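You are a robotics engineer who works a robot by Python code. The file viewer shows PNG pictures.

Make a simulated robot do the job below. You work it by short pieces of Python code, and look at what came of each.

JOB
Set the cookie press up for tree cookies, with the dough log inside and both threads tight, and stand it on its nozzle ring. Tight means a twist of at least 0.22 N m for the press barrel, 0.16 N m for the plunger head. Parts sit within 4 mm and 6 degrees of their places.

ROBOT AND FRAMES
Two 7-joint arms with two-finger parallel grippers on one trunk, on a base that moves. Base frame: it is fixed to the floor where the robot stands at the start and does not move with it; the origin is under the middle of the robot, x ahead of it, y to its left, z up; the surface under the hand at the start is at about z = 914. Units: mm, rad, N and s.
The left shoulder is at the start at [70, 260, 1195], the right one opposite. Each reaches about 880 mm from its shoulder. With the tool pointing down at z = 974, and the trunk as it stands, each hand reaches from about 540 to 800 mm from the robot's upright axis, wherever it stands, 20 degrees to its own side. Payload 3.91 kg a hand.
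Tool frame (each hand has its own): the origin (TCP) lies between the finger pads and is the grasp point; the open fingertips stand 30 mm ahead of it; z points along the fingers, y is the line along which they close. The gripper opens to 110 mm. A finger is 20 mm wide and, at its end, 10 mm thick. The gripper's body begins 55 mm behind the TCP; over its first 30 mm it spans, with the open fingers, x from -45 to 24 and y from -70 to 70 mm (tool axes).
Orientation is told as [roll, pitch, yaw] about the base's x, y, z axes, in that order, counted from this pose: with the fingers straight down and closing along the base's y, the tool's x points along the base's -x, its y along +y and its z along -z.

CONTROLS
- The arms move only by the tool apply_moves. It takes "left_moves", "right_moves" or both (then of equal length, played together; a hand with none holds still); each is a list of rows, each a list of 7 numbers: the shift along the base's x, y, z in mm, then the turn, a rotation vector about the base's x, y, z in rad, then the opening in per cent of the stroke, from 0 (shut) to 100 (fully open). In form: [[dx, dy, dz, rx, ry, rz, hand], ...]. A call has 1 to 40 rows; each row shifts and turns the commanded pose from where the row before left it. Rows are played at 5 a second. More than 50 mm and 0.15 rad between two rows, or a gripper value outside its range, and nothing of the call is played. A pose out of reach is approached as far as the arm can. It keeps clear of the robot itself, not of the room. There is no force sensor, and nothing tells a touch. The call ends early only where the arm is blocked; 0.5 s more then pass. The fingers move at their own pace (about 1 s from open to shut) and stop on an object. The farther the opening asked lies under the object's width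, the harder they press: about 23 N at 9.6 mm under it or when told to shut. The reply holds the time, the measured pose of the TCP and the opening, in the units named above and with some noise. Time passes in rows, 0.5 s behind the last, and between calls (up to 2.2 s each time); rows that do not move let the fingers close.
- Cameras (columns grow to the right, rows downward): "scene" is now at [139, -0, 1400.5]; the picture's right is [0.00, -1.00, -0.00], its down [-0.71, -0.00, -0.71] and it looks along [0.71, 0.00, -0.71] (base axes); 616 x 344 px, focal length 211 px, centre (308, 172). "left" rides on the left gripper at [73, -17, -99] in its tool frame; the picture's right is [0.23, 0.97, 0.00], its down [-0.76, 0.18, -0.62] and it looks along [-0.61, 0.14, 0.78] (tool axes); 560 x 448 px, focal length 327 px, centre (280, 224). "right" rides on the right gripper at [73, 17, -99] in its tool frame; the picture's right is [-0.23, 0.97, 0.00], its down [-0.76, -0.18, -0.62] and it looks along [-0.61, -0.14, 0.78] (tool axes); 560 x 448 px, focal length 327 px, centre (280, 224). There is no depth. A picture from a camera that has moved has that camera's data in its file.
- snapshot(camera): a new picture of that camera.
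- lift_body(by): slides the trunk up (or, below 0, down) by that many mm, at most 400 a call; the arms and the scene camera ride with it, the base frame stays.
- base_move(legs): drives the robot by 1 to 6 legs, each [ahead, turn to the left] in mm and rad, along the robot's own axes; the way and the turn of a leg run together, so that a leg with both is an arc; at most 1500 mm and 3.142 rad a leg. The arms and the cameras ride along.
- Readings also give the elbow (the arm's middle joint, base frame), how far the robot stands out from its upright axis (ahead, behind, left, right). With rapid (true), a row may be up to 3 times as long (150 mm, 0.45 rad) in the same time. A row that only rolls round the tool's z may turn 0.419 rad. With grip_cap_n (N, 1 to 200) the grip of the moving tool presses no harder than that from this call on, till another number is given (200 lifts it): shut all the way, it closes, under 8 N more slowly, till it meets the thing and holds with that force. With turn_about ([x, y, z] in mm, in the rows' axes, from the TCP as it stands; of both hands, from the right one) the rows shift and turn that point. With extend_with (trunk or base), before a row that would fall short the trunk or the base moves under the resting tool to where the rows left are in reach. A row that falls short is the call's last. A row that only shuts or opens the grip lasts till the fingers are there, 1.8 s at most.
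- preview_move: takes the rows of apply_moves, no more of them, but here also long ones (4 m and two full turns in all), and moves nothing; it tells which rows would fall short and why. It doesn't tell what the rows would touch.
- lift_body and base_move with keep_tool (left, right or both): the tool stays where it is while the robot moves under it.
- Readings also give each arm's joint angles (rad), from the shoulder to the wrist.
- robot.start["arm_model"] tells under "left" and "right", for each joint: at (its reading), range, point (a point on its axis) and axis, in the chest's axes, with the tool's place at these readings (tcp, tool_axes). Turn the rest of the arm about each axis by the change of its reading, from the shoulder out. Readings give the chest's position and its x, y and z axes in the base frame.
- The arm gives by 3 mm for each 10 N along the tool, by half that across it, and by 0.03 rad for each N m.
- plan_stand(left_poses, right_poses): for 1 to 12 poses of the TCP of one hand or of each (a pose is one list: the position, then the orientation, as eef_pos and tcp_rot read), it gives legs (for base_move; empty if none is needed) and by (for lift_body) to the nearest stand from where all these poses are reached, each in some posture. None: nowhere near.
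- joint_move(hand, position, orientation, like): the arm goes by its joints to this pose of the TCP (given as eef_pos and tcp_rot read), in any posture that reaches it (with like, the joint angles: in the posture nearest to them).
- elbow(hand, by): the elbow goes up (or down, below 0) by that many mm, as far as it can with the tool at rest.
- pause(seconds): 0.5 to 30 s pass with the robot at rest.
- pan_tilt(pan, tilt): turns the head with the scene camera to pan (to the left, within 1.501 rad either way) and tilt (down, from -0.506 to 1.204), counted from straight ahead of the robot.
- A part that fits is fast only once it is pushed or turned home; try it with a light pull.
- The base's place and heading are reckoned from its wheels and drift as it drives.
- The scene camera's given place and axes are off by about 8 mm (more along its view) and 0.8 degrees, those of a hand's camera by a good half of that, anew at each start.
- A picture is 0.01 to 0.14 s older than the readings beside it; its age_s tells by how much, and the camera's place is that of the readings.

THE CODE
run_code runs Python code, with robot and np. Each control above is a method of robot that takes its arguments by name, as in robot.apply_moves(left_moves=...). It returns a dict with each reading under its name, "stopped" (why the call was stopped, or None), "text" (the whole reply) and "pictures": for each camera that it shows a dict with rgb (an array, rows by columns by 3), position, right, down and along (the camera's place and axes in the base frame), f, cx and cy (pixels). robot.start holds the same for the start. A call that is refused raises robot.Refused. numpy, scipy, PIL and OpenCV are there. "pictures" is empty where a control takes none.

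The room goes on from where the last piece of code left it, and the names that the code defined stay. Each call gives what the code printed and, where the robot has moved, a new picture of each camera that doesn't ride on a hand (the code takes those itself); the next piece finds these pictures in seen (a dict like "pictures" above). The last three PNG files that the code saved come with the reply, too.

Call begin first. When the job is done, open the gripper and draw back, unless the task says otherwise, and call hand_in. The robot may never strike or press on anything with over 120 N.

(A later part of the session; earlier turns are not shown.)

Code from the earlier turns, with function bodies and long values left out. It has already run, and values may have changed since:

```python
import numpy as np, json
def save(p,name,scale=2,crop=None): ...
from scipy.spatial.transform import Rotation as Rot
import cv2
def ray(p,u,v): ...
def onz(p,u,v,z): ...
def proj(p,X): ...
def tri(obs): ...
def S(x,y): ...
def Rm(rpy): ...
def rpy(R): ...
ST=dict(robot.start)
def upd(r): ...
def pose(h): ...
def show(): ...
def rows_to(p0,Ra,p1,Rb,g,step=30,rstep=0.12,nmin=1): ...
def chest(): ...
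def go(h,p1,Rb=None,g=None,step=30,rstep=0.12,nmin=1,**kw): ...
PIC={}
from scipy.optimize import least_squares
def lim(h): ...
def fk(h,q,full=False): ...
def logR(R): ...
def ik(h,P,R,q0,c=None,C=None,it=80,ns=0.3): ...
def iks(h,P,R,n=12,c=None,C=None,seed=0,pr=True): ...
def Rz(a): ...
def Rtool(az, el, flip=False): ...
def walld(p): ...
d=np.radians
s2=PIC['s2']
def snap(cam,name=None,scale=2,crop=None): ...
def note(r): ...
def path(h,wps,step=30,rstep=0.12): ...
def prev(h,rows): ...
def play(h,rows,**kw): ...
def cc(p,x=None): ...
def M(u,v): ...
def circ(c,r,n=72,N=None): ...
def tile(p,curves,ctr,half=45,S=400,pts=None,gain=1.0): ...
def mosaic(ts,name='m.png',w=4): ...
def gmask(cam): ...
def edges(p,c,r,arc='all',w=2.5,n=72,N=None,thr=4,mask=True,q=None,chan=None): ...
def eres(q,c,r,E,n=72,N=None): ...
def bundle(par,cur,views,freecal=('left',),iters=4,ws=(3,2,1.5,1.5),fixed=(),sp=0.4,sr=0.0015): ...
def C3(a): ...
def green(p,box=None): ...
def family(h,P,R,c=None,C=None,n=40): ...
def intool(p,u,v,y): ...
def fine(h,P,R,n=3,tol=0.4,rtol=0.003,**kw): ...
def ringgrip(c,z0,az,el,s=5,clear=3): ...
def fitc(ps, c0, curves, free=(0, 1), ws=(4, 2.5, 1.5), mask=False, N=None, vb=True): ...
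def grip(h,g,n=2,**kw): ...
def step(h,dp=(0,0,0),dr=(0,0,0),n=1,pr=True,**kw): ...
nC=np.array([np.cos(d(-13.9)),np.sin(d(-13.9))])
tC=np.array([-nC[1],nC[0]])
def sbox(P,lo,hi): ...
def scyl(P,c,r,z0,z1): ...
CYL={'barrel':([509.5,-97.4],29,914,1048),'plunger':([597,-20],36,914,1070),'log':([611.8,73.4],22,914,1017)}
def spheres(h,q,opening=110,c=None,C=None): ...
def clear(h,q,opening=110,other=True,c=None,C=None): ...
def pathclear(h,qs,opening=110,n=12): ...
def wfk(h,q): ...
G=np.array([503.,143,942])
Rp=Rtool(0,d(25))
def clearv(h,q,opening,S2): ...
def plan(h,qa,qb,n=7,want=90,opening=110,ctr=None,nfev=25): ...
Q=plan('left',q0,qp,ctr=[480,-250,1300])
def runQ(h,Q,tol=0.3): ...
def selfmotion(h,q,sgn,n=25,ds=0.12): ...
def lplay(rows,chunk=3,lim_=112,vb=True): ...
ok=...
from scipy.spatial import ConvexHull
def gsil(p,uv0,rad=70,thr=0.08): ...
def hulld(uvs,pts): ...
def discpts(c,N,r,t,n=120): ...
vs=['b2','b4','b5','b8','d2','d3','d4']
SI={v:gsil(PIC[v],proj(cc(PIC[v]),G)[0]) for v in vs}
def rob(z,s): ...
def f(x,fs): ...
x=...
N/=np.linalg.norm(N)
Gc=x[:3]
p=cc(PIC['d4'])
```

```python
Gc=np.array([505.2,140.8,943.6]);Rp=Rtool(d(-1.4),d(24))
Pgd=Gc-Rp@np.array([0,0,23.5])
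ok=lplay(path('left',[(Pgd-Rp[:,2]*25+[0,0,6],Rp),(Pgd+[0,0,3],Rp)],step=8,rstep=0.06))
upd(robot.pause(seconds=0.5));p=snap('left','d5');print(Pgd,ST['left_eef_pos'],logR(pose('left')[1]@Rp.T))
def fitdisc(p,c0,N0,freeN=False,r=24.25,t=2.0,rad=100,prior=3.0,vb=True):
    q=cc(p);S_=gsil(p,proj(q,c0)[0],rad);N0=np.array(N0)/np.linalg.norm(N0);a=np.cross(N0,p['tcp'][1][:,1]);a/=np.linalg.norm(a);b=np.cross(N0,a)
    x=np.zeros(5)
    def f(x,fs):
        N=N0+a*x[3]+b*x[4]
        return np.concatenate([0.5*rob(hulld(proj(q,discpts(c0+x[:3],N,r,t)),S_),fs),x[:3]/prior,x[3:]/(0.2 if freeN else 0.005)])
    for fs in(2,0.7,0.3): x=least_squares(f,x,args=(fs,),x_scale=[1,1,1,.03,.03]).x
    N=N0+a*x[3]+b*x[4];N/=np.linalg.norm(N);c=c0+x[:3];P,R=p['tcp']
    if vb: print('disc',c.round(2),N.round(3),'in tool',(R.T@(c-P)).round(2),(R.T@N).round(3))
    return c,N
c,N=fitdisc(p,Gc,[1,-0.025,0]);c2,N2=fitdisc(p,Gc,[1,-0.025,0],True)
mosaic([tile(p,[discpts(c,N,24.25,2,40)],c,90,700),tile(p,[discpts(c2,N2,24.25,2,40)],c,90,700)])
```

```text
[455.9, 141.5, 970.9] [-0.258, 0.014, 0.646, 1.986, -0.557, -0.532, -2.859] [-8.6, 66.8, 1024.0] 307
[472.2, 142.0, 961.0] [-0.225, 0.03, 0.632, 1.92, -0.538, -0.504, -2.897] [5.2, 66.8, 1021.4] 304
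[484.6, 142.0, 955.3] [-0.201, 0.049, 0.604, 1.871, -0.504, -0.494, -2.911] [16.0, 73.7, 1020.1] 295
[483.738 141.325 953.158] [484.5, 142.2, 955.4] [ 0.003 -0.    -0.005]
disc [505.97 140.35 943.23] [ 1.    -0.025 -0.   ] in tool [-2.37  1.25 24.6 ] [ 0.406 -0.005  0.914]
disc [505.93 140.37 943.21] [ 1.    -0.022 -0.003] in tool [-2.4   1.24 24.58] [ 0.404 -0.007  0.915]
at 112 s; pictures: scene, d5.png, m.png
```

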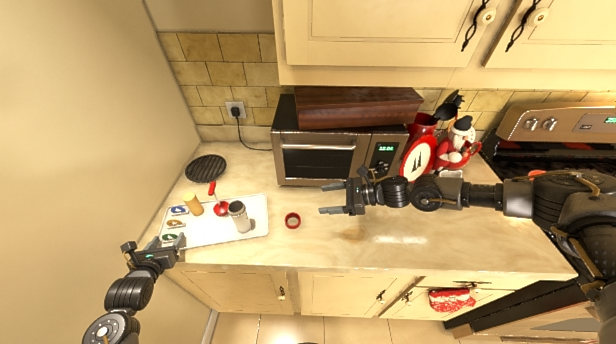

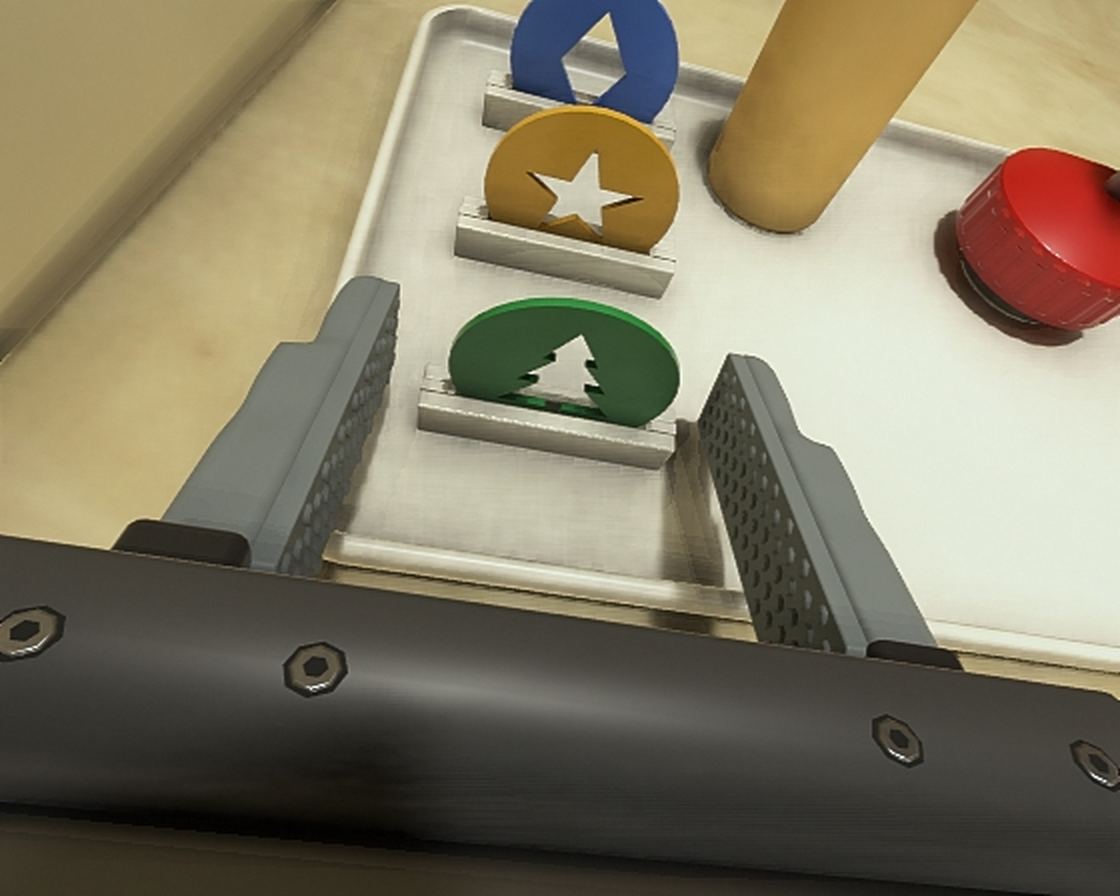

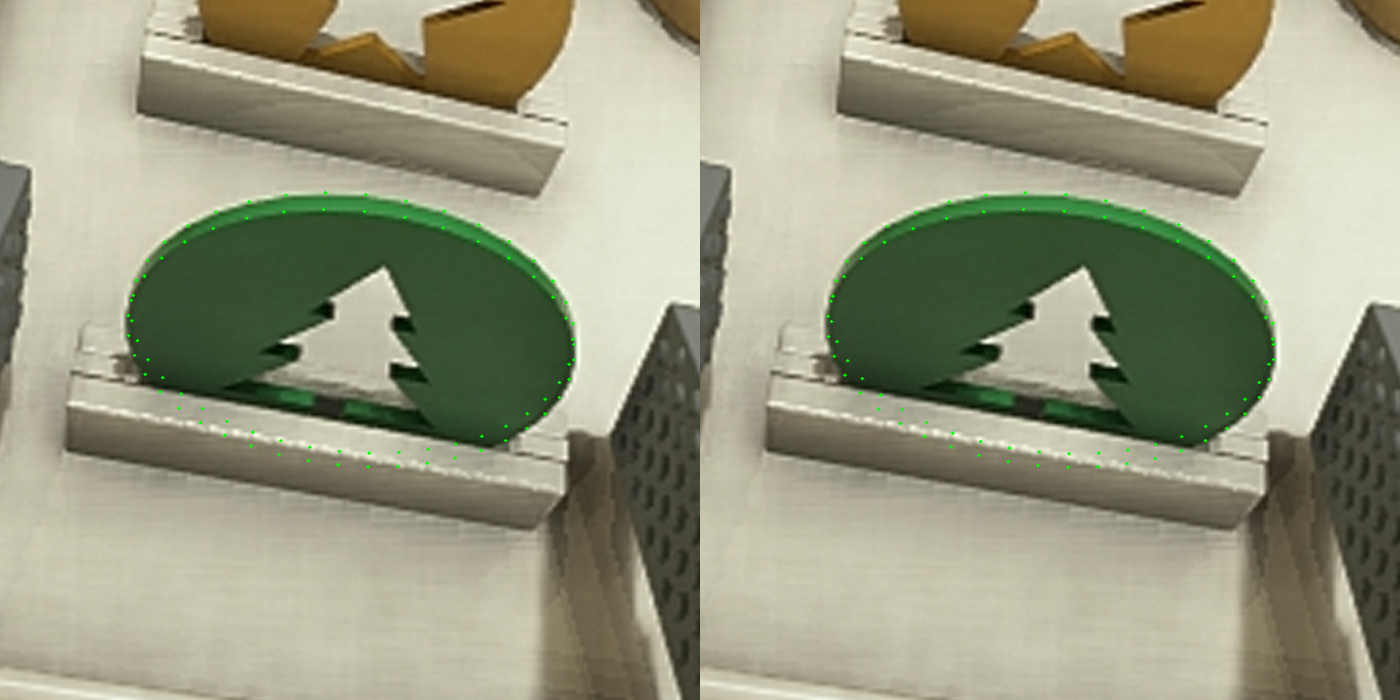

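```python
P,R=pose('left');step('left',R@np.array([-2.0,1.25,1.4]),n=2)
grip('left',50,2);p=snap('left','d6',0);c,N=fitdisc(p,c,N,True)
P,R=pose('left');e=R.T@(c-P)-np.array([-0.3,0,23.2])
if np.abs(e).max()>0.8: step('left',R@e,n=1);p=snap('left','d6',0);c,N=fitdisc(p,c,N,True)
grip('left',0,2,grip_cap_n=14);p=snap('left','d7');c,N=fitdisc(p,c,N,True)
```

```text
left [484.7, 140.5, 952.6] [-0.007, 1.152, 3.106] 68.6
left opening 54.5 [484.8, 140.4, 952.4]
disc [505.89 141.2  943.48] [ 1.    -0.022 -0.004] in tool [ 0.41 -1.39 22.87] [ 0.403 -0.007  0.915]
left [485.4, 142.0, 954.0] [-0.007, 1.152, 3.106] 54.5
disc [505.15 140.4  942.81] [ 1.    -0.024 -0.005] in tool [-2.17  1.06 22.62] [ 0.402 -0.005  0.916]
left opening 48.0 [485.7, 142.2, 954.1]
disc [504.41 141.42 943.85] [ 1.    -0.029  0.001] in tool [-1.75  0.26 21.27] [0.407 0.    0.913]
at 115 s; pictures: scene, d7.png
```

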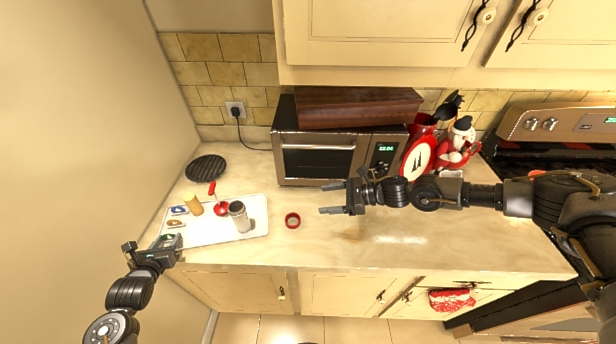

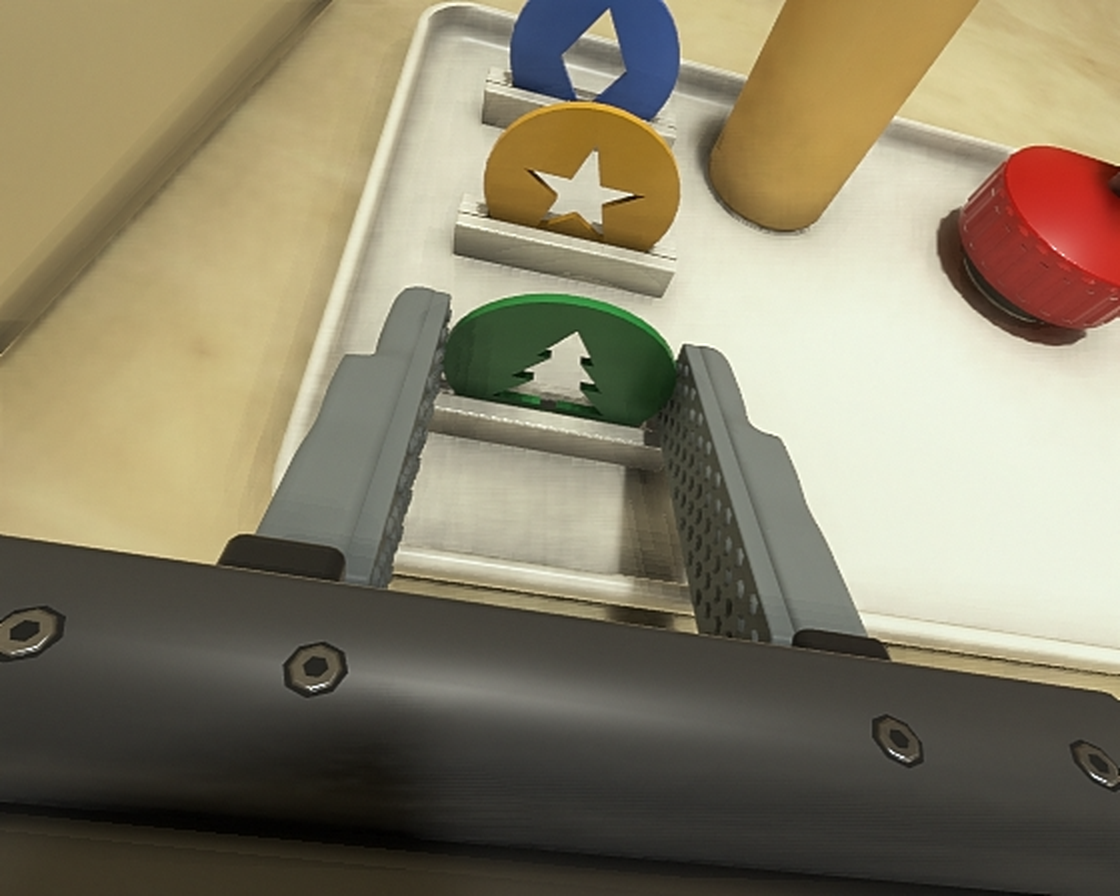

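```python
step('left',(0,0,14),n=7);step('left',(0,0,26),n=4)
p=snap('left','d8');P,R=pose('left');c,N=fitdisc(p,P+R@np.array([-1.8,0.2,22]),R@np.array([0.406,0,0.914]),True)
mosaic([tile(p,[discpts(c,N,24.25,2,40)],c,90,700)])
```

```text
left [483.5, 142.0, 966.5] [-0.007, 1.152, 3.106] 48.0
left [484.9, 142.4, 992.1] [-0.007, 1.152, 3.106] 48.0
disc [503.66 140.66 982.87] [ 0.999 -0.025  0.032] in tool [-0.78  1.22 20.93] [ 0.435 -0.004  0.9  ]
at 118 s; pictures: scene, d8.png, m.png
```

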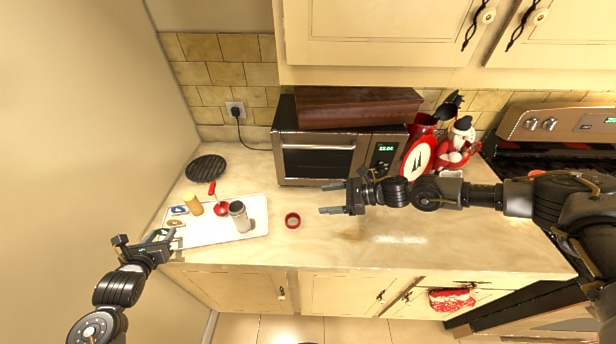

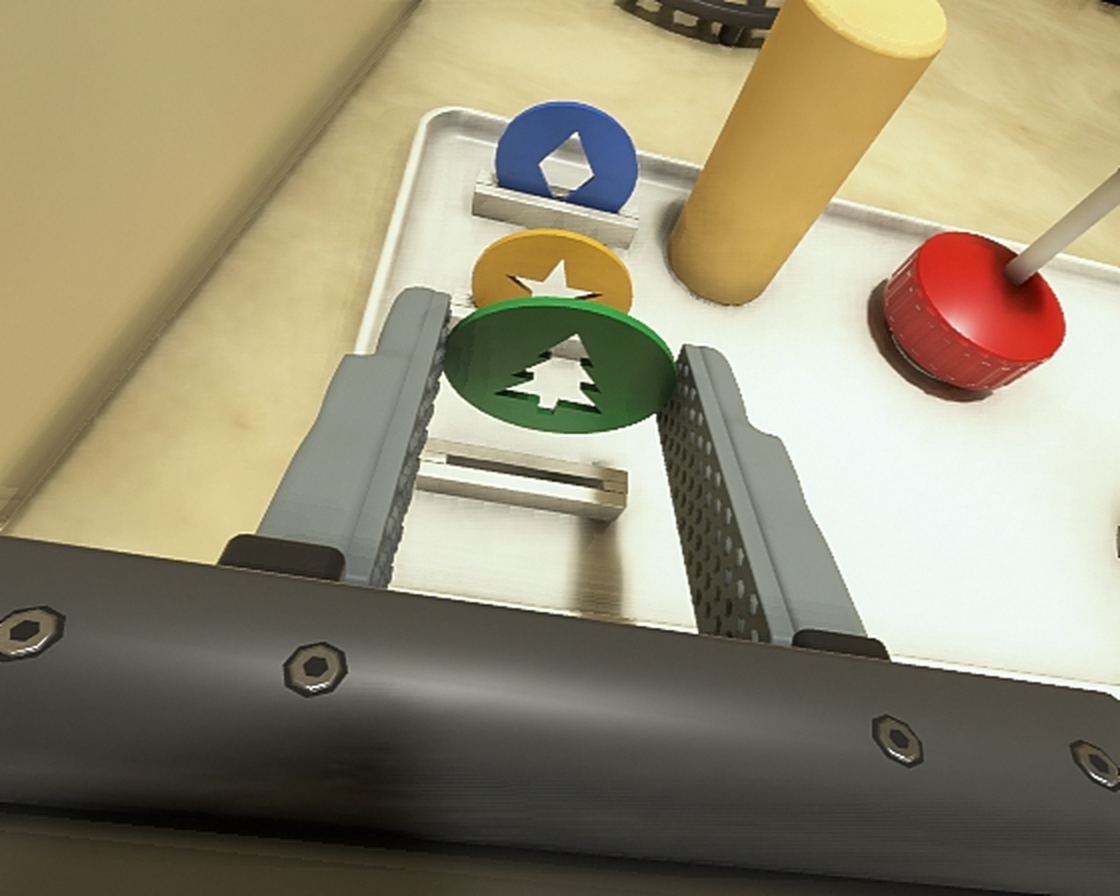

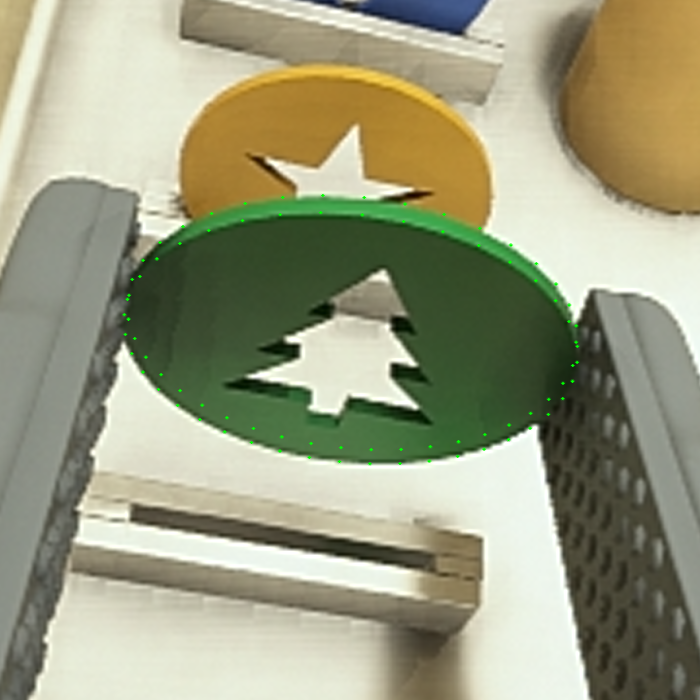

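```python
CT={}
for cam in('left','right'):
    ps=[p for p in PIC.values() if p.get('cam')==cam]
    t=np.mean([p['tcp'][1].T@(p['position']-p['tcp'][0]) for p in ps],0);Rc=np.mean([p['tcp'][1].T@np.stack([p['right'],p['down'],p['along']],1) for p in ps],0)
    u,s_,vt=np.linalg.svd(Rc);CT[cam]=(t,u@vt);print(cam,t,np.std([p['tcp'][1].T@(p['position']-p['tcp'][0]) for p in ps],0))
def retool(p):
    # make the TCP pose stored with a picture agree with the picture's own camera pose
    t,Rc=CT[p['cam']];Rw=np.stack([p['right'],p['down'],p['along']],1);u,s_,vt=np.linalg.svd(Rw);R=(u@vt)@Rc.T
    p['tcp']=(p['position']-R@t,R);return p
_snap=snap
def snap(cam,name=None,scale=2,crop=None):
    p=_snap(cam,name,scale,crop)
    return retool(p) if cam!='scene' else p
p=retool(PIC['d8']);c,N=fitdisc(p,c,N,True);P,R=p['tcp'];Dt=R.T@(c-P);Nt=R.T@N
RW=np.array([496.8,-273.8,933.5])
for az in(-90,-60,-30,90,130,180,230):
    R=Rtool(d(az),d(64.2),True);P=RW+[0,0,12]-R@Dt
    print('az',az,(R@Nt).round(2))
    for q,m,e in iks('left',P,R,14,pr=False): print('   ',q.round(2),round(m,2),e.round(),walld(e).round(),{k:v for k,v in clear('left',q,48,False).items() if v[0]<50})
```

```text
left [ 72.749 -17.398 -99.392] [1.136 0.919 0.923]
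right [ 73.837  17.429 -98.729] [0.862 0.725 0.69 ]
disc [503.51 140.68 983.07] [ 0.999 -0.025  0.034] in tool [-1.07 -0.2  21.64] [ 0.436 -0.006  0.9  ]
az -90 [-0.01  0.   -1.  ]
    [ 1.32  0.35 -1.83  1.43 -0.76 -0.04  1.23] 0.7 [ 424.   56. 1294.] [219.] {'counter': (21, 'finger'), 'barrel': (-2, 'cam')}
    [ 1.22  0.37 -1.64  1.41 -0.89 -0.11  1.14] 0.57 [ 415.   63. 1268.] [215.] {'counter': (21, 'finger'), 'barrel': (-2, 'cam')}
    [ 0.45 -0.32 -0.09  1.43  0.81 -1.8  -1.95] 0.08 [ 214. -129. 1084.] [447.] {'counter': (21, 'finger'), 'barrel': (-2, 'cam')}
az -60 [-0.01 -0.   -1.  ]
    [ 1.3   0.36 -1.84  1.59 -0.76 -0.4   1.8 ] 0.7 [ 423.   57. 1289.] [219.] {'counter': (21, 'finger'), 'barrel': (49, 'body')}
    [ 1.13  0.38 -1.53  1.56 -0.95 -0.5   1.66] 0.52 [ 403.   69. 1239.] [211.] {'counter': (21, 'finger'), 'barrel': (49, 'body')}
    [ 0.32 -0.31 -0.2   1.6   0.69 -1.61 -1.28] 0.09 [ 172. -120. 1062.] [448.] {'counter': (21, 'finger'), 'barrel': (49, 'body')}
az -30 [-0. -0. -1.]
    [ 1.27  0.25 -1.78  1.6  -1.   -0.67  2.45] 0.47 [ 420.   19. 1277.] [257.] {'counter': (21, 'finger')}
    [ 0.34 -0.08 -0.31  1.64 -0.72 -1.52  0.73] 0.32 [ 201.  -42. 1048.] [365.] {'counter': (21, 'finger')}
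    [ 0.32 -0.09 -0.56  1.65  0.57 -1.53 -0.31] 0.31 [ 187.  -53. 1045.] [379.] {'counter': (21, 'finger')}
az 90 [ 0.01 -0.   -1.  ]
    [ 1.04 -0.33 -0.42  0.27 -1.24 -1.72 -2.79] 0.07 [ 344. -170. 1239.] [458.] {'counter': (21, 'finger'), 'oven': (40, 'wrist')}
az 130 [ 0.  0. -1.]
    [ 1.03 -0.31 -0.15  0.27 -0.73 -1.82 -2.71] 0.09 [ 351. -156. 1235.] [443.] {'counter': (21, 'finger'), 'oven': (-9, 'cam')}
az 180 [ 0.    0.01 -1.  ]
    [ 0.89 -0.28  0.28  0.55 -0.73 -1.95 -2.05] 0.06 [ 336. -131. 1187.] [421.] {'counter': (21, 'finger'), 'oven': (-18, 'wrist')}
az 230 [-0.  0. -1.]
    [ 1.38  0.16 -1.95  1.05 -0.92  0.44  0.48] 0.55 [ 427.  -15. 1311.] [288.] {'counter': (21, 'finger'), 'oven': (30, 'wrist'), 'barrel': (30, 'cam')}
    [ 0.6  -0.31  0.03  1.16  0.43 -1.96 -2.3 ] 0.05 [ 260. -132. 1113.] [440.] {'counter': (21, 'finger'), 'oven': (30, 'wrist'), 'barrel': (30, 'cam')}
    [ 1.45 -0.4   2.29  0.88  1.28  0.16  2.1 ] 0.0 [ 378. -169. 1331.] [448.] {'counter': (21, 'finger'), 'oven': (30, 'wrist'), 'barrel': (30, 'cam')}
at 118 s; pictures: none, as the robot has not moved
```

```python
play('right',path('right',[([430,-470,1030],Rtool(d(70),d(12)))],step=25));print(ST['right_joint angles'],clear('right',ST['right_joint angles'],77))
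ok=lplay(path('left',[([470,100,1070],Rp),wfk('left',Q[7]),wfk('left',Q[6]),wfk('left',Q[5]),wfk('left',Q[4])],step=20,rstep=0.08),chunk=3)
```

```text
[1.087, 0.784, -1.873, 1.492, 0.173, 0.634, -2.11] {'wall': (695, 'finger'), 'counter': (81, 'body'), 'oven': (90, 'body'), 'cab': (226, 'cam'), 'decor': (0, 'wrist'), 'barrel': (319, 'finger'), 'plunger': (416, 'finger'), 'log': (522, 'finger'), 'arm': (396, 'upper')}
[474.7, 116.5, 1040.4] [-0.225, 0.117, 0.531, 2.164, -0.536, -0.747, -2.69] [13.4, 97.8, 1022.4] 272
[478.7, 87.8, 1084.4] [-0.187, 0.155, 0.475, 2.29, -0.586, -0.883, -2.553] [34.0, 106.5, 1025.8] 259
[492.4, 46.5, 1123.4] [-0.099, 0.206, 0.386, 2.339, -0.644, -0.951, -2.412] [70.0, 114.3, 1024.5] 243
[511.2, 8.8, 1160.9] [0.019, 0.269, 0.279, 2.361, -0.703, -1.018, -2.248] [116.3, 127.8, 1035.9] 219
[514.4, -41.4, 1180.5] [0.12, 0.368, 0.127, 2.368, -0.798, -1.021, -1.979] [157.2, 146.7, 1048.4] 192
[516.1, -90.6, 1196.6] [0.244, 0.398, -0.003, 2.354, -0.899, -1.021, -1.749] [199.8, 145.8, 1061.1] 183
[517.4, -142.4, 1209.2] [0.419, 0.435, -0.183, 2.32, -1.025, -1.035, -1.426] [255.2, 140.5, 1090.5] 175
[511.8, -194.6, 1215.3] [0.6, 0.424, -0.358, 2.271, -1.196, -1.023, -1.148] [307.6, 121.0, 1121.3] 182
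[502.4, -246.7, 1217.1] [0.815, 0.443, -0.621, 2.196, -1.22, -0.951, -0.944] [357.1, 113.6, 1173.3] 178
at 130 s; pictures: scene
```

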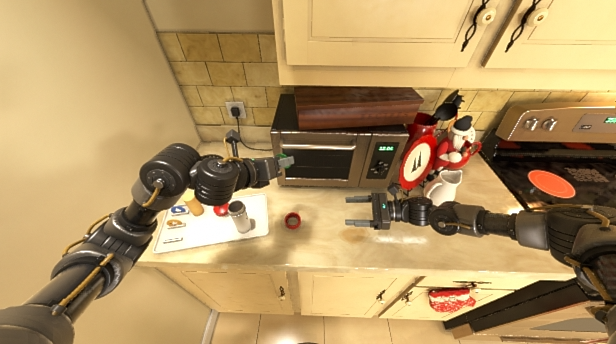

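```python
s3=snap('scene','s3',5,(330,120,530,260))
nt=lambda P:np.array([P[:2]@nC,P[:2]@tC,P[2]]).round()
for n,(u,v,z) in dict(pitcherbase=(1130,458,914),pitcherfront=(1135,476,925),standfront=(1043,447,914),standleft=(1003,418,914),pitchertop=(1167,390,1060)).items(): P=onz(s2,u/2.5,v/2.5,z);print(n,P.round(),nt(P))
S_,N_=spheres('right',ST['right_joint angles'],77)
for s_,n in zip(S_,N_):
    if n in('wrist','elbow','flange','fore'): print(n,nt(s_[:3]),s_[3])
```

```text
pitcherbase [ 479. -874.  914.] [ 675. -733.  914.]
pitcherfront [ 440. -846.  925.] [ 630. -716.  925.]
standfront [ 525. -760.  914.] [ 692. -611.  914.]
standleft [ 596. -733.  914.] [ 755. -568.  914.]
pitchertop [ 471. -841. 1060.] [ 659. -704. 1060.]
elbow [ 331. -716. 1251.] 85.0
fore [ 331. -716. 1251.] 55.0
fore [ 364. -685. 1214.] 55.0
fore [ 397. -654. 1177.] 55.0
fore [ 430. -623. 1140.] 55.0
fore [ 463. -591. 1103.] 55.0
wrist [ 463. -591. 1103.] 62.0
wrist [ 508. -540. 1067.] 62.0
flange [ 508. -540. 1067.] 48.0
flange [ 511. -508. 1060.] 48.0
flange [ 514. -477. 1054.] 48.0
at 130 s; pictures: s3.png
```

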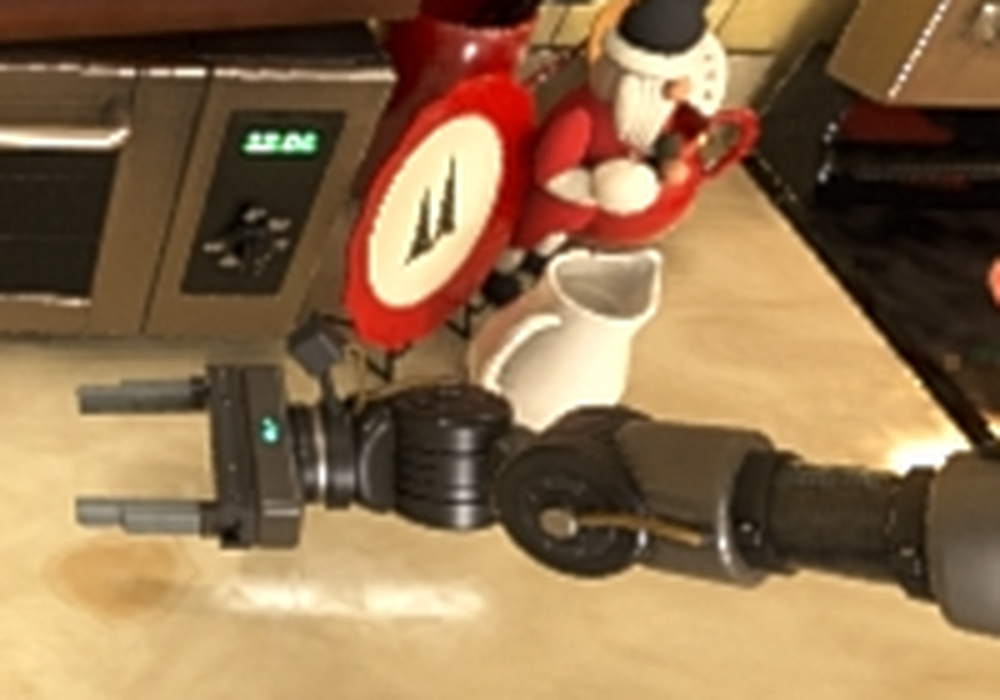

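```python
def clear(h,q,opening=110,other=True,c=None,C=None):
    S,N=spheres(h,q,opening,c,C);P=S[:,:3];r=S[:,3]
    D={'wall':walld(P),'counter':sbox(P,[378,-2000,0],[1100,400,914]),'oven':sbox(P,[682,-640,914],[1100,-60,1260]),'cab':sbox(P,[690,-2000,1330],[1100,-60,2200]),'decor':sbox(P,[600,-900,914],[1100,-640,1250])}
    for k,v in CYL.items(): D[k]=scyl(P,*v)
    if other:
        o='right' if h=='left' else 'left';S2,_=spheres(o,ST[o+'_joint angles'],ST[o+'_opening'])
        D['arm']=(np.linalg.norm(P[:,None]-S2[None,:,:3],axis=2)-S2[None,:,3]).min(1)
    return {k:(int((v-r).min()),N[int(np.argmin(v-r))]) for k,v in D.items()}
def sim(h,rows,opening=110,every=4):
    P,R=pose(h);q=np.array(ST[h+'_joint angles']);best={}
    for i,r in enumerate(rows):
        P=P+r[:3];R=Rot.from_rotvec(r[3:6]).as_matrix()@R;q,e,m=ik(h,P,R,q,it=14,ns=0.03)
        for k,v in clear(h,q,opening).items():
            if k not in best or v[0]<best[k][0]: best[k]=v
        if i%every==every-1 or i==len(rows)-1 or e>1: print(i,P.round(),q.round(2),round(e,1),round(m,2))
    print(best)
Rf=Rtool(d(-50),d(64.2),True);Rl=lambda a:Rf@Rot.from_euler('z',a).as_matrix()
rows=path('left',[([495,-260,1180],Rl(2.6)),([490,-265,1160],Rl(1.3)),([490,-265,1130],Rf)],step=20,rstep=0.1)
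sim('left',rows,48)
```

```text
3 [ 498. -254. 1196.] [ 1.34  0.46 -1.17  2.04 -1.41 -0.62 -0.34] 0.0 0.06
7 [ 495. -260. 1179.] [ 1.57  0.37 -1.45  1.85 -1.37 -0.29 -0.17] 0.0 0.1
11 [ 493. -262. 1173.] [ 1.62  0.37 -1.55  1.86 -1.28 -0.28  0.22] 0.0 0.19
15 [ 492. -263. 1167.] [ 1.64  0.37 -1.61  1.87 -1.23 -0.27  0.6 ] 0.0 0.24
19 [ 490. -265. 1161.] [ 1.65  0.36 -1.65  1.87 -1.19 -0.27  0.98] 0.0 0.28
23 [ 490. -265. 1153.] [ 1.65  0.36 -1.68  1.87 -1.16 -0.28  1.37] 0.0 0.3
27 [ 490. -265. 1144.] [ 1.64  0.36 -1.7   1.86 -1.14 -0.3   1.76] 0.0 0.32
31 [ 490. -265. 1135.] [ 1.62  0.36 -1.71  1.86 -1.13 -0.31  2.15] 0.0 0.34
33 [ 490. -265. 1130.] [ 1.61  0.36 -1.71  1.85 -1.12 -0.32  2.34] 0.0 0.34
{'wall': (87, 'elbow'), 'counter': (187, 'finger'), 'oven': (83, 'cam'), 'cab': (84, 'cam'), 'decor': (450, 'body'), 'barrel': (131, 'finger'), 'plunger': (173, 'elbow'), 'log': (202, 'elbow'), 'arm': (168, 'finger')}
at 130 s; pictures: none, as the robot has not moved
```

```python
ok=lplay(rows,chunk=3)
p=snap('left','e1');P,R=p['tcp'];c,N=fitdisc(p,P+R@Dt,R@Nt,True)
```

```text
[497.7, -252.4, 1200.3] [1.196, 0.459, -1.002, 2.089, -1.456, -0.742, -0.415] [414.4, 100.8, 1284.2] 178
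[494.2, -257.4, 1183.5] [1.443, 0.394, -1.274, 1.918, -1.47, -0.435, -0.276] [436.0, 71.7, 1355.1] 201
[493.4, -259.4, 1176.5] [1.566, 0.374, -1.464, 1.859, -1.356, -0.302, -0.07] [438.2, 59.7, 1395.0] 212
[493.5, -260.9, 1173.1] [1.676, 0.368, -1.641, 1.873, -1.21, -0.25, 0.241] [436.8, 59.0, 1428.5] 213
[492.1, -264.1, 1169.2] [1.646, 0.368, -1.609, 1.866, -1.23, -0.265, 0.517] [435.9, 58.0, 1419.6] 215
[491.3, -263.7, 1165.2] [1.618, 0.365, -1.581, 1.866, -1.255, -0.288, 0.789] [434.9, 56.5, 1411.7] 216
[489.3, -266.6, 1160.8] [1.614, 0.36, -1.62, 1.861, -1.218, -0.298, 1.065] [438.4, 54.9, 1413.6] 217
[488.4, -267.6, 1153.8] [1.576, 0.361, -1.59, 1.857, -1.236, -0.326, 1.344] [436.5, 53.5, 1404.3] 219
[489.1, -266.6, 1146.5] [1.58, 0.361, -1.616, 1.854, -1.21, -0.325, 1.642] [436.5, 53.5, 1404.3] 219
[489.2, -265.1, 1140.5] [1.541, 0.363, -1.585, 1.845, -1.23, -0.351, 1.922] [435.9, 58.5, 1387.7] 214
[490.0, -265.6, 1132.5] [1.518, 0.363, -1.573, 1.834, -1.237, -0.367, 2.206] [439.7, 56.7, 1378.2] 215
[490.1, -264.5, 1130.7] [1.501, 0.365, -1.574, 1.827, -1.227, -0.38, 2.292] [439.7, 56.7, 1378.2] 215
disc [ 496.91 -271.25 1112.13] [ 0.007 -0.001 -1.   ] in tool [-0.84 -0.38 20.6 ] [0.428 0.006 0.904]
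at 144 s; pictures: scene, e1.png
```

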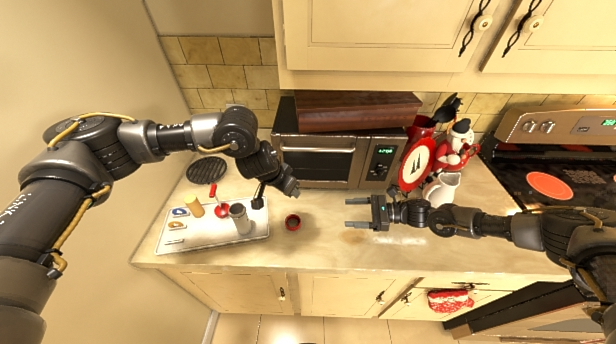

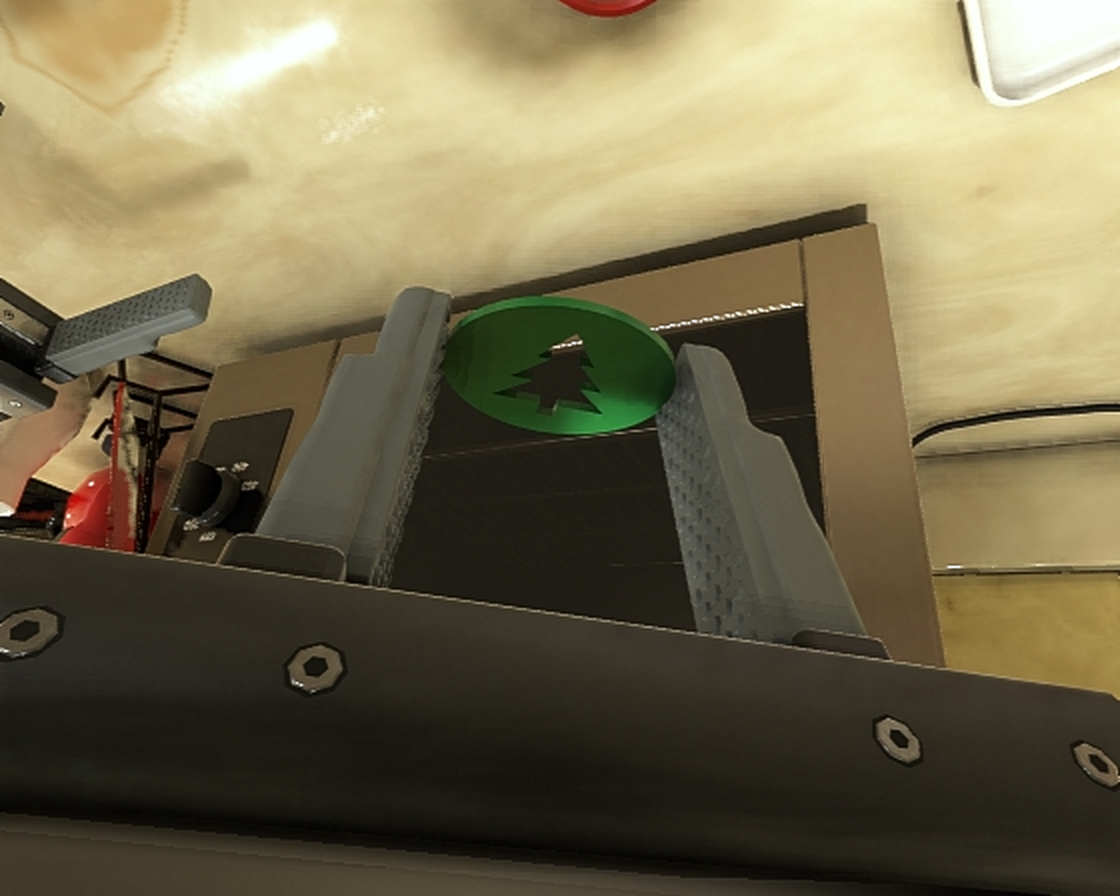

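```python
Dt=np.array([-0.9,-0.25,21.2])
rows=path('right',[([400,-385,990],Rtool(d(48),d(10)),60)],step=20);sim('right',rows,66);play('right',rows)
rows=path('left',[(RW+[0,0,45]-Rf@Dt,Rf)],step=20);sim('left',rows,48)
lplay(rows,chunk=4);upd(robot.pause(seconds=0.5))
pl=snap('left','e2');pr=snap('right','e2r')
```

```text
3 [ 406. -402.  998.] [ 0.85  0.71 -1.81  1.67  0.39  0.16 -2.22] 0.0 0.75
4 [ 400. -385.  990.] [ 0.79  0.68 -1.8   1.69  0.45  0.05 -2.26] 0.0 0.74
{'wall': (607, 'finger'), 'counter': (41, 'body'), 'oven': (104, 'body'), 'cab': (241, 'cam'), 'decor': (102, 'wrist'), 'barrel': (236, 'finger'), 'plunger': (340, 'finger'), 'log': (442, 'finger'), 'arm': (141, 'finger')}
3 [ 490. -265. 1054.] [ 1.4   0.36 -1.68  1.76 -1.07 -0.47  2.18] 0.0 0.4
6 [ 491. -266.  997.] [ 1.3   0.35 -1.73  1.67 -0.93 -0.51  2.04] 0.0 0.54
{'wall': (130, 'elbow'), 'counter': (54, 'finger'), 'oven': (95, 'body'), 'cab': (150, 'wrist'), 'decor': (450, 'body'), 'barrel': (57, 'body'), 'plunger': (144, 'body'), 'log': (239, 'elbow'), 'arm': (78, 'finger')}
[490.1, -264.4, 1053.7] [1.363, 0.367, -1.616, 1.754, -1.108, -0.487, 2.155] [429.3, 59.2, 1321.2] 215
[489.7, -267.1, 998.2] [1.265, 0.354, -1.665, 1.655, -0.97, -0.531, 2.011] [416.8, 57.4, 1286.3] 220
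at 148 s; pictures: scene, e2.png, e2r.png
```

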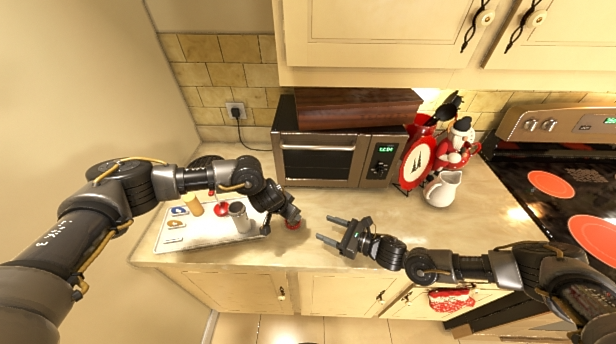

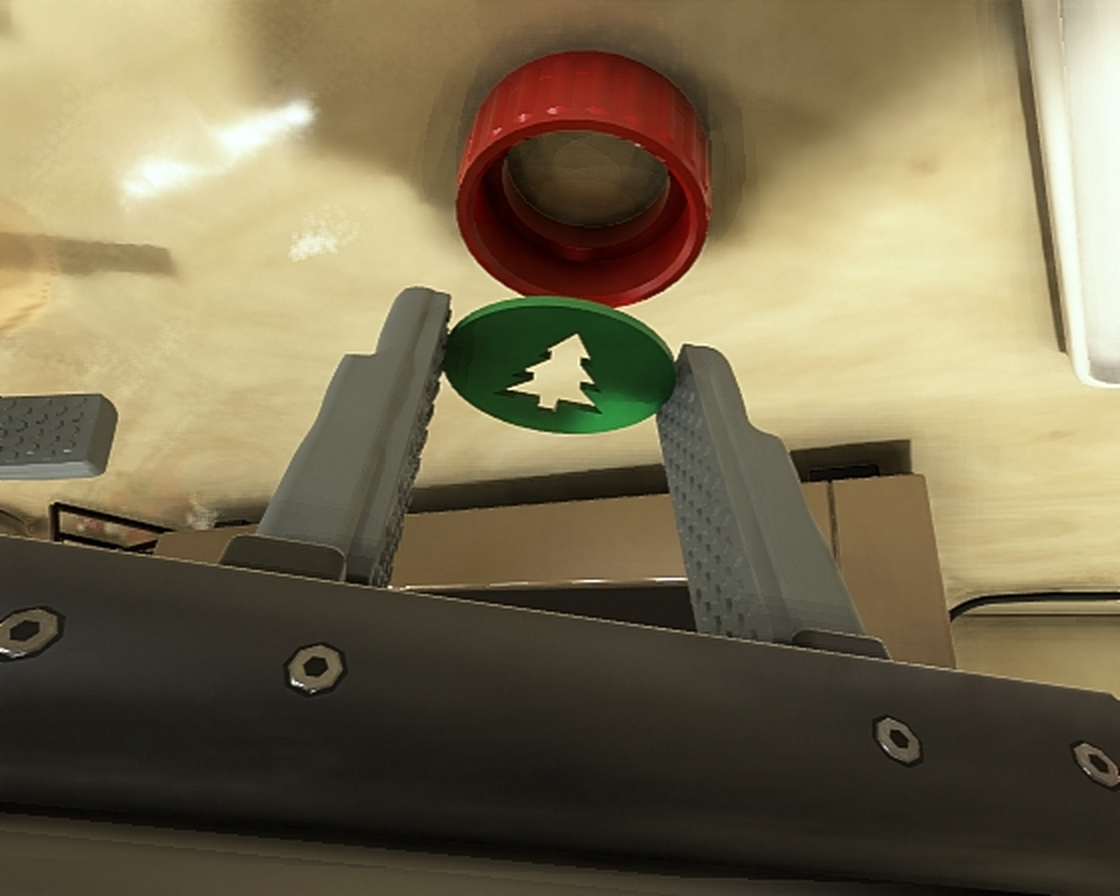

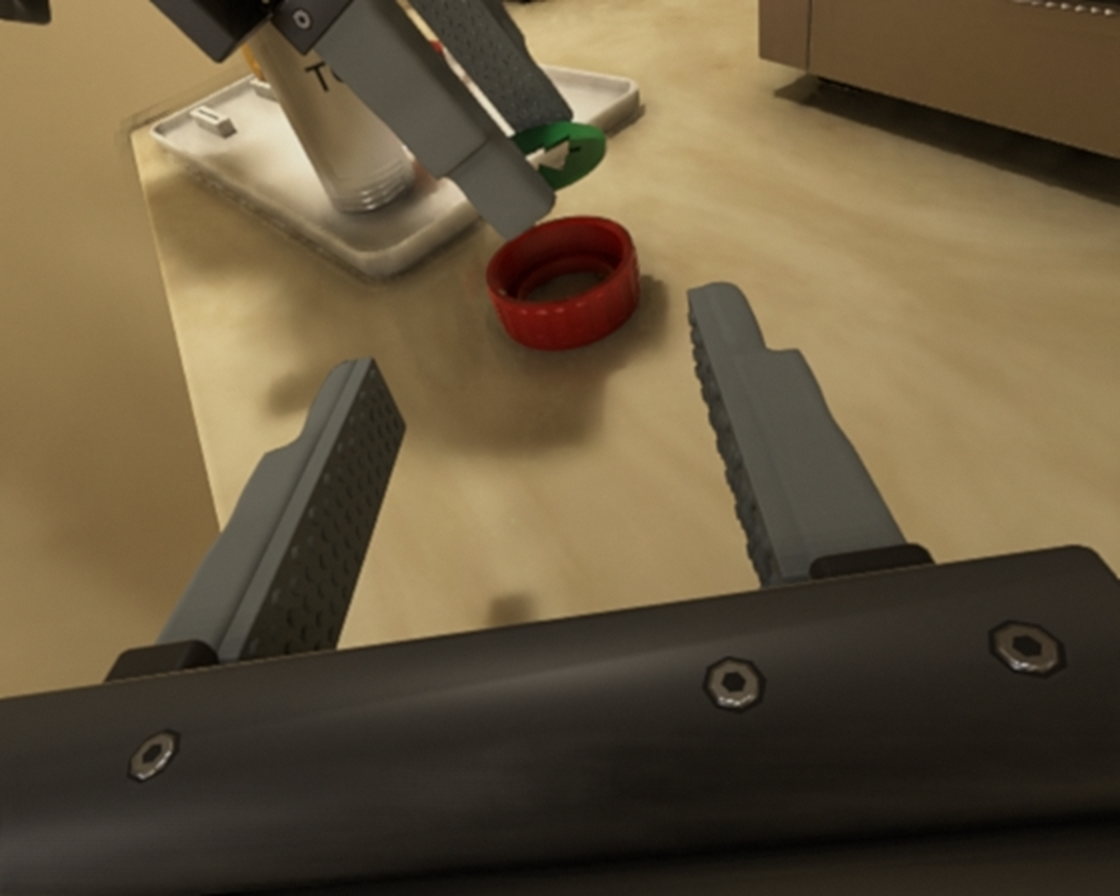

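```python
def sil(p,g,uv0,rad,thr,minarea=150):
    m=(g>thr).astype(np.uint8);yy,xx=np.mgrid[:m.shape[0],:m.shape[1]]
    m[(xx/4-uv0[0])**2+(yy/4-uv0[1])**2>rad**2]=0
    n,lab,st,ce=cv2.connectedComponentsWithStats(m);keep=[i for i in range(1,n) if st[i,4]>max(minarea,0.1*st[1:,4].max())];m=np.isin(lab,keep).astype(np.uint8)
    cs,_=cv2.findContours(m,cv2.RETR_EXTERNAL,cv2.CHAIN_APPROX_NONE);P=np.vstack([c[:,0] for c in cs]).astype(float)
    H=ConvexHull(P);dist=(P@H.equations[:,:2].T+H.equations[:,2]).max(1);P=P[dist>-3][::4]
    return (P+0.5)/4
def red(p):
    im=cv2.resize(p['rgb'],None,fx=4,fy=4,interpolation=cv2.INTER_CUBIC).astype(float)
    return (im[:,:,0]-1.5*im[:,:,1])/(im[:,:,0]+20)
def ringpts(c,r=30.2,h=20): c=np.array(c);return np.vstack([circ(c,r-0.8,90),circ(c-[0,0,0.8],r,90),circ(c-[0,0,h-0.8],r,90),circ(c-[0,0,h],r-0.8,90)])
def fitring(p,c0,sz=0.7,vb=True,fr=False):
    q=cc(p);c0=np.array(c0,float);uv=proj(q,c0-[0,0,10])[0];rad=1.25*np.linalg.norm(proj(q,ringpts(c0))-uv,axis=1).max();S_=sil(p,red(p),uv,rad,0.12);x=np.zeros(4)
    for fs in(2,0.7,0.3): x=least_squares(lambda x:np.concatenate([0.5*rob(hulld(proj(q,ringpts(c0+x[:3],30.2+x[3])),S_),fs),[x[0]/10,x[1]/10,x[2]/sz,x[3]/(1 if fr else .1)]]),x).x
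    if vb: print('ring',(c0+x[:3]).round(2),'dr',x[3].round(2))
    return c0+x[:3]
def rel(pl,pr,show_=True):
    P,R=pl['tcp'];dl=P+R@Dt;rl=fitring(pl,RW)
    rr=fitring(pr,RW);dr_,_=fitdisc(pr,dl,[0,0,1.],rad=50,prior=1.5,vb=False)
    A=[];b=[]
    for p,dd,r_ in((pl,dl,rl),(pr,dr_,rr)):
        v=r_-cc(p)['position'];l=np.array([-v[1],v[0]]);l/=np.linalg.norm(l);A.append(l);b.append(l@(dd-r_)[:2]);print(' disc-ring',(dd-r_).round(2),'lateral',l.round(2),round(b[-1],2))
    e=np.linalg.solve(A,b);print('offset',e.round(2),'height',(dl-rl)[2].round(1))
    if show_: mosaic([tile(pl,[ringpts(rl)[90:270:3],discpts(dl,[0,0,1],24.25,2,30)],(rl+dl)/2,110,700),tile(pr,[ringpts(rr)[90:270:3],discpts(dr_,[0,0,1],24.25,2,30)],(rl+dl)/2,65,700)])
    return e,(dl-rl)[2]
e,hgt=rel(pl,pr)
step('left',(-e[0],-e[1],-(hgt-18)),n=5);upd(robot.pause(seconds=0.5))
pl=snap('left','e3',0);pr=snap('right','e3r',0);e,hgt=rel(pl,pr)
```

```text
ring [ 497.32 -274.94  934.02] dr 0.04
ring [ 497.98 -272.02  933.54] dr -0.0
 disc-ring [-1.05 -0.1  43.7 ] lateral [0.66 0.75] -0.78
 disc-ring [-1.22 -3.89 43.36] lateral [-0.82  0.58] -1.26
offset [ 0.49 -1.47] height 43.7
left [489.3, -265.5, 970.9] [0.001, -0.446, -0.878] 48.0
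ring [ 497.43 -273.6   933.65] dr 0.01
ring [ 497.03 -273.57  933.36] dr -0.02
 disc-ring [-2.83  2.31 19.06] lateral [0.67 0.75] -0.16
 disc-ring [-2.26  1.49 18.45] lateral [-0.82  0.58] 2.71
offset [-2.13  1.68] height 19.1
at 150 s; pictures: scene, m.png
```

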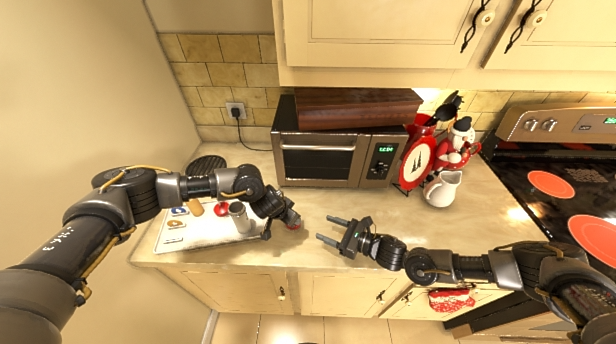

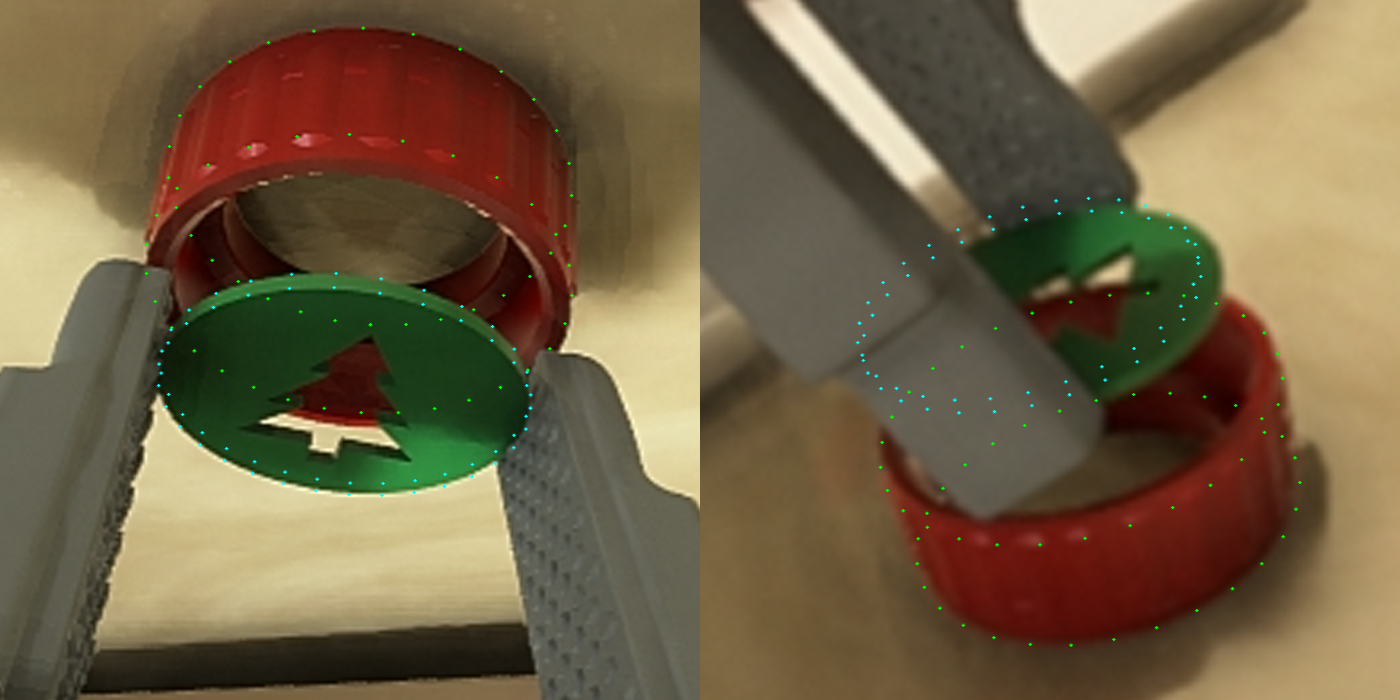

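```python
def fitdiscR(p,c0):
    q=cc(p);uv=proj(q,c0)[0];S_=gsil(p,uv,50,0.05);S_=S_[S_[:,0]>S_[:,0].max()-19];x=np.zeros(3)
    for fs in(5,1,0.4): x=least_squares(lambda x:np.concatenate([rob(hulld(proj(q,discpts(c0+x,[0,0,1.],24.25,2)),S_),fs),x/[5,5,1.5]]),x).x
    return c0+x
def rel(pl,pr,show_=True):
    P,R=pl['tcp'];dl=P+R@Dt;rl=fitring(pl,RW,vb=False)
    rr=fitring(pr,RW,vb=False);dr_=fitdiscR(pr,rr+dl-rl)
    A=[];b=[]
    for p,dd,r_ in((pl,dl,rl),(pr,dr_,rr)):
        v=r_-cc(p)['position'];l=np.array([-v[1],v[0]]);l/=np.linalg.norm(l);A.append(l);b.append(l@(dd-r_)[:2]);print(' disc-ring',(dd-r_).round(2),'lateral',l.round(2),round(b[-1],2))
    e=np.linalg.solve(A,b);print('offset',e.round(2),'height',(dl-rl)[2].round(1))
    if show_: mosaic([tile(pl,[ringpts(rl)[90:270:3],discpts(dl,[0,0,1],24.25,2,30)],(rl+dl)/2,110,700),tile(pr,[ringpts(rr)[90:270:3],discpts(dr_,[0,0,1],24.25,2,30)],(rl+dl)/2,65,700)])
    return e,(dl-rl)[2]
rel(PIC['e2'],PIC['e2r'],False)
e,hgt=rel(pl,pr)
```

```text
disc-ring [-1.05 -0.1  43.7 ] lateral [0.66 0.75] -0.78
 disc-ring [-0.9  -3.93 43.19] lateral [-0.82  0.58] -1.54
offset [ 0.71 -1.66] height 43.7
 disc-ring [-2.83  2.31 19.06] lateral [0.67 0.75] -0.16
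 disc-ring [-2.95 -2.81 18.65] lateral [-0.82  0.58] 0.77
offset [-0.68  0.39] height 19.1
at 150 s; pictures: m.png
```

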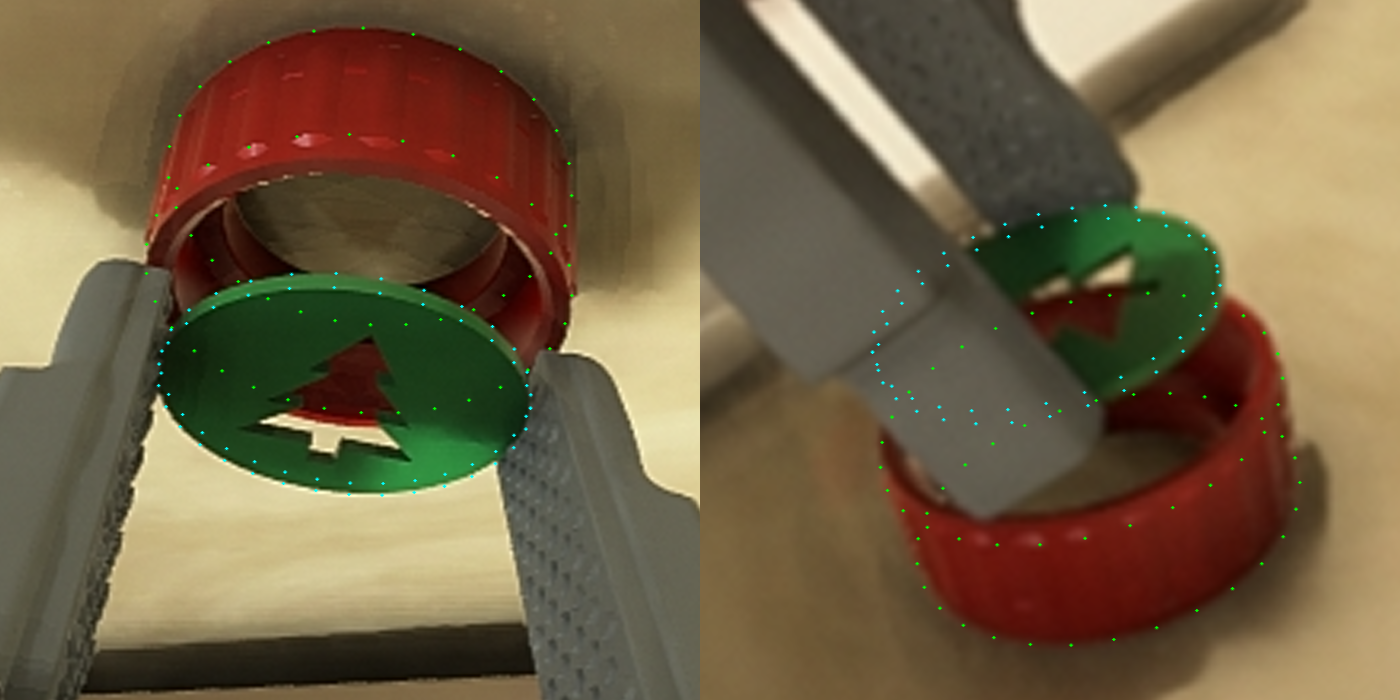

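```python
step('left',(0.5,-0.3,-7),n=4);upd(robot.pause(seconds=0.5))
pl=snap('left','e4',0);pr=snap('right','e4r',0);e,hgt=rel(pl,pr)
```

```text
left [488.2, -266.0, 968.0] [0.0, -0.45, -0.878] 48.0
 disc-ring [-2.51  1.71 14.38] lateral [0.66 0.75] -0.39
 disc-ring [-3.26 -3.2  14.01] lateral [-0.81  0.58] 0.8
offset [-0.83  0.22] height 14.4
at 152 s; pictures: scene, m.png
```

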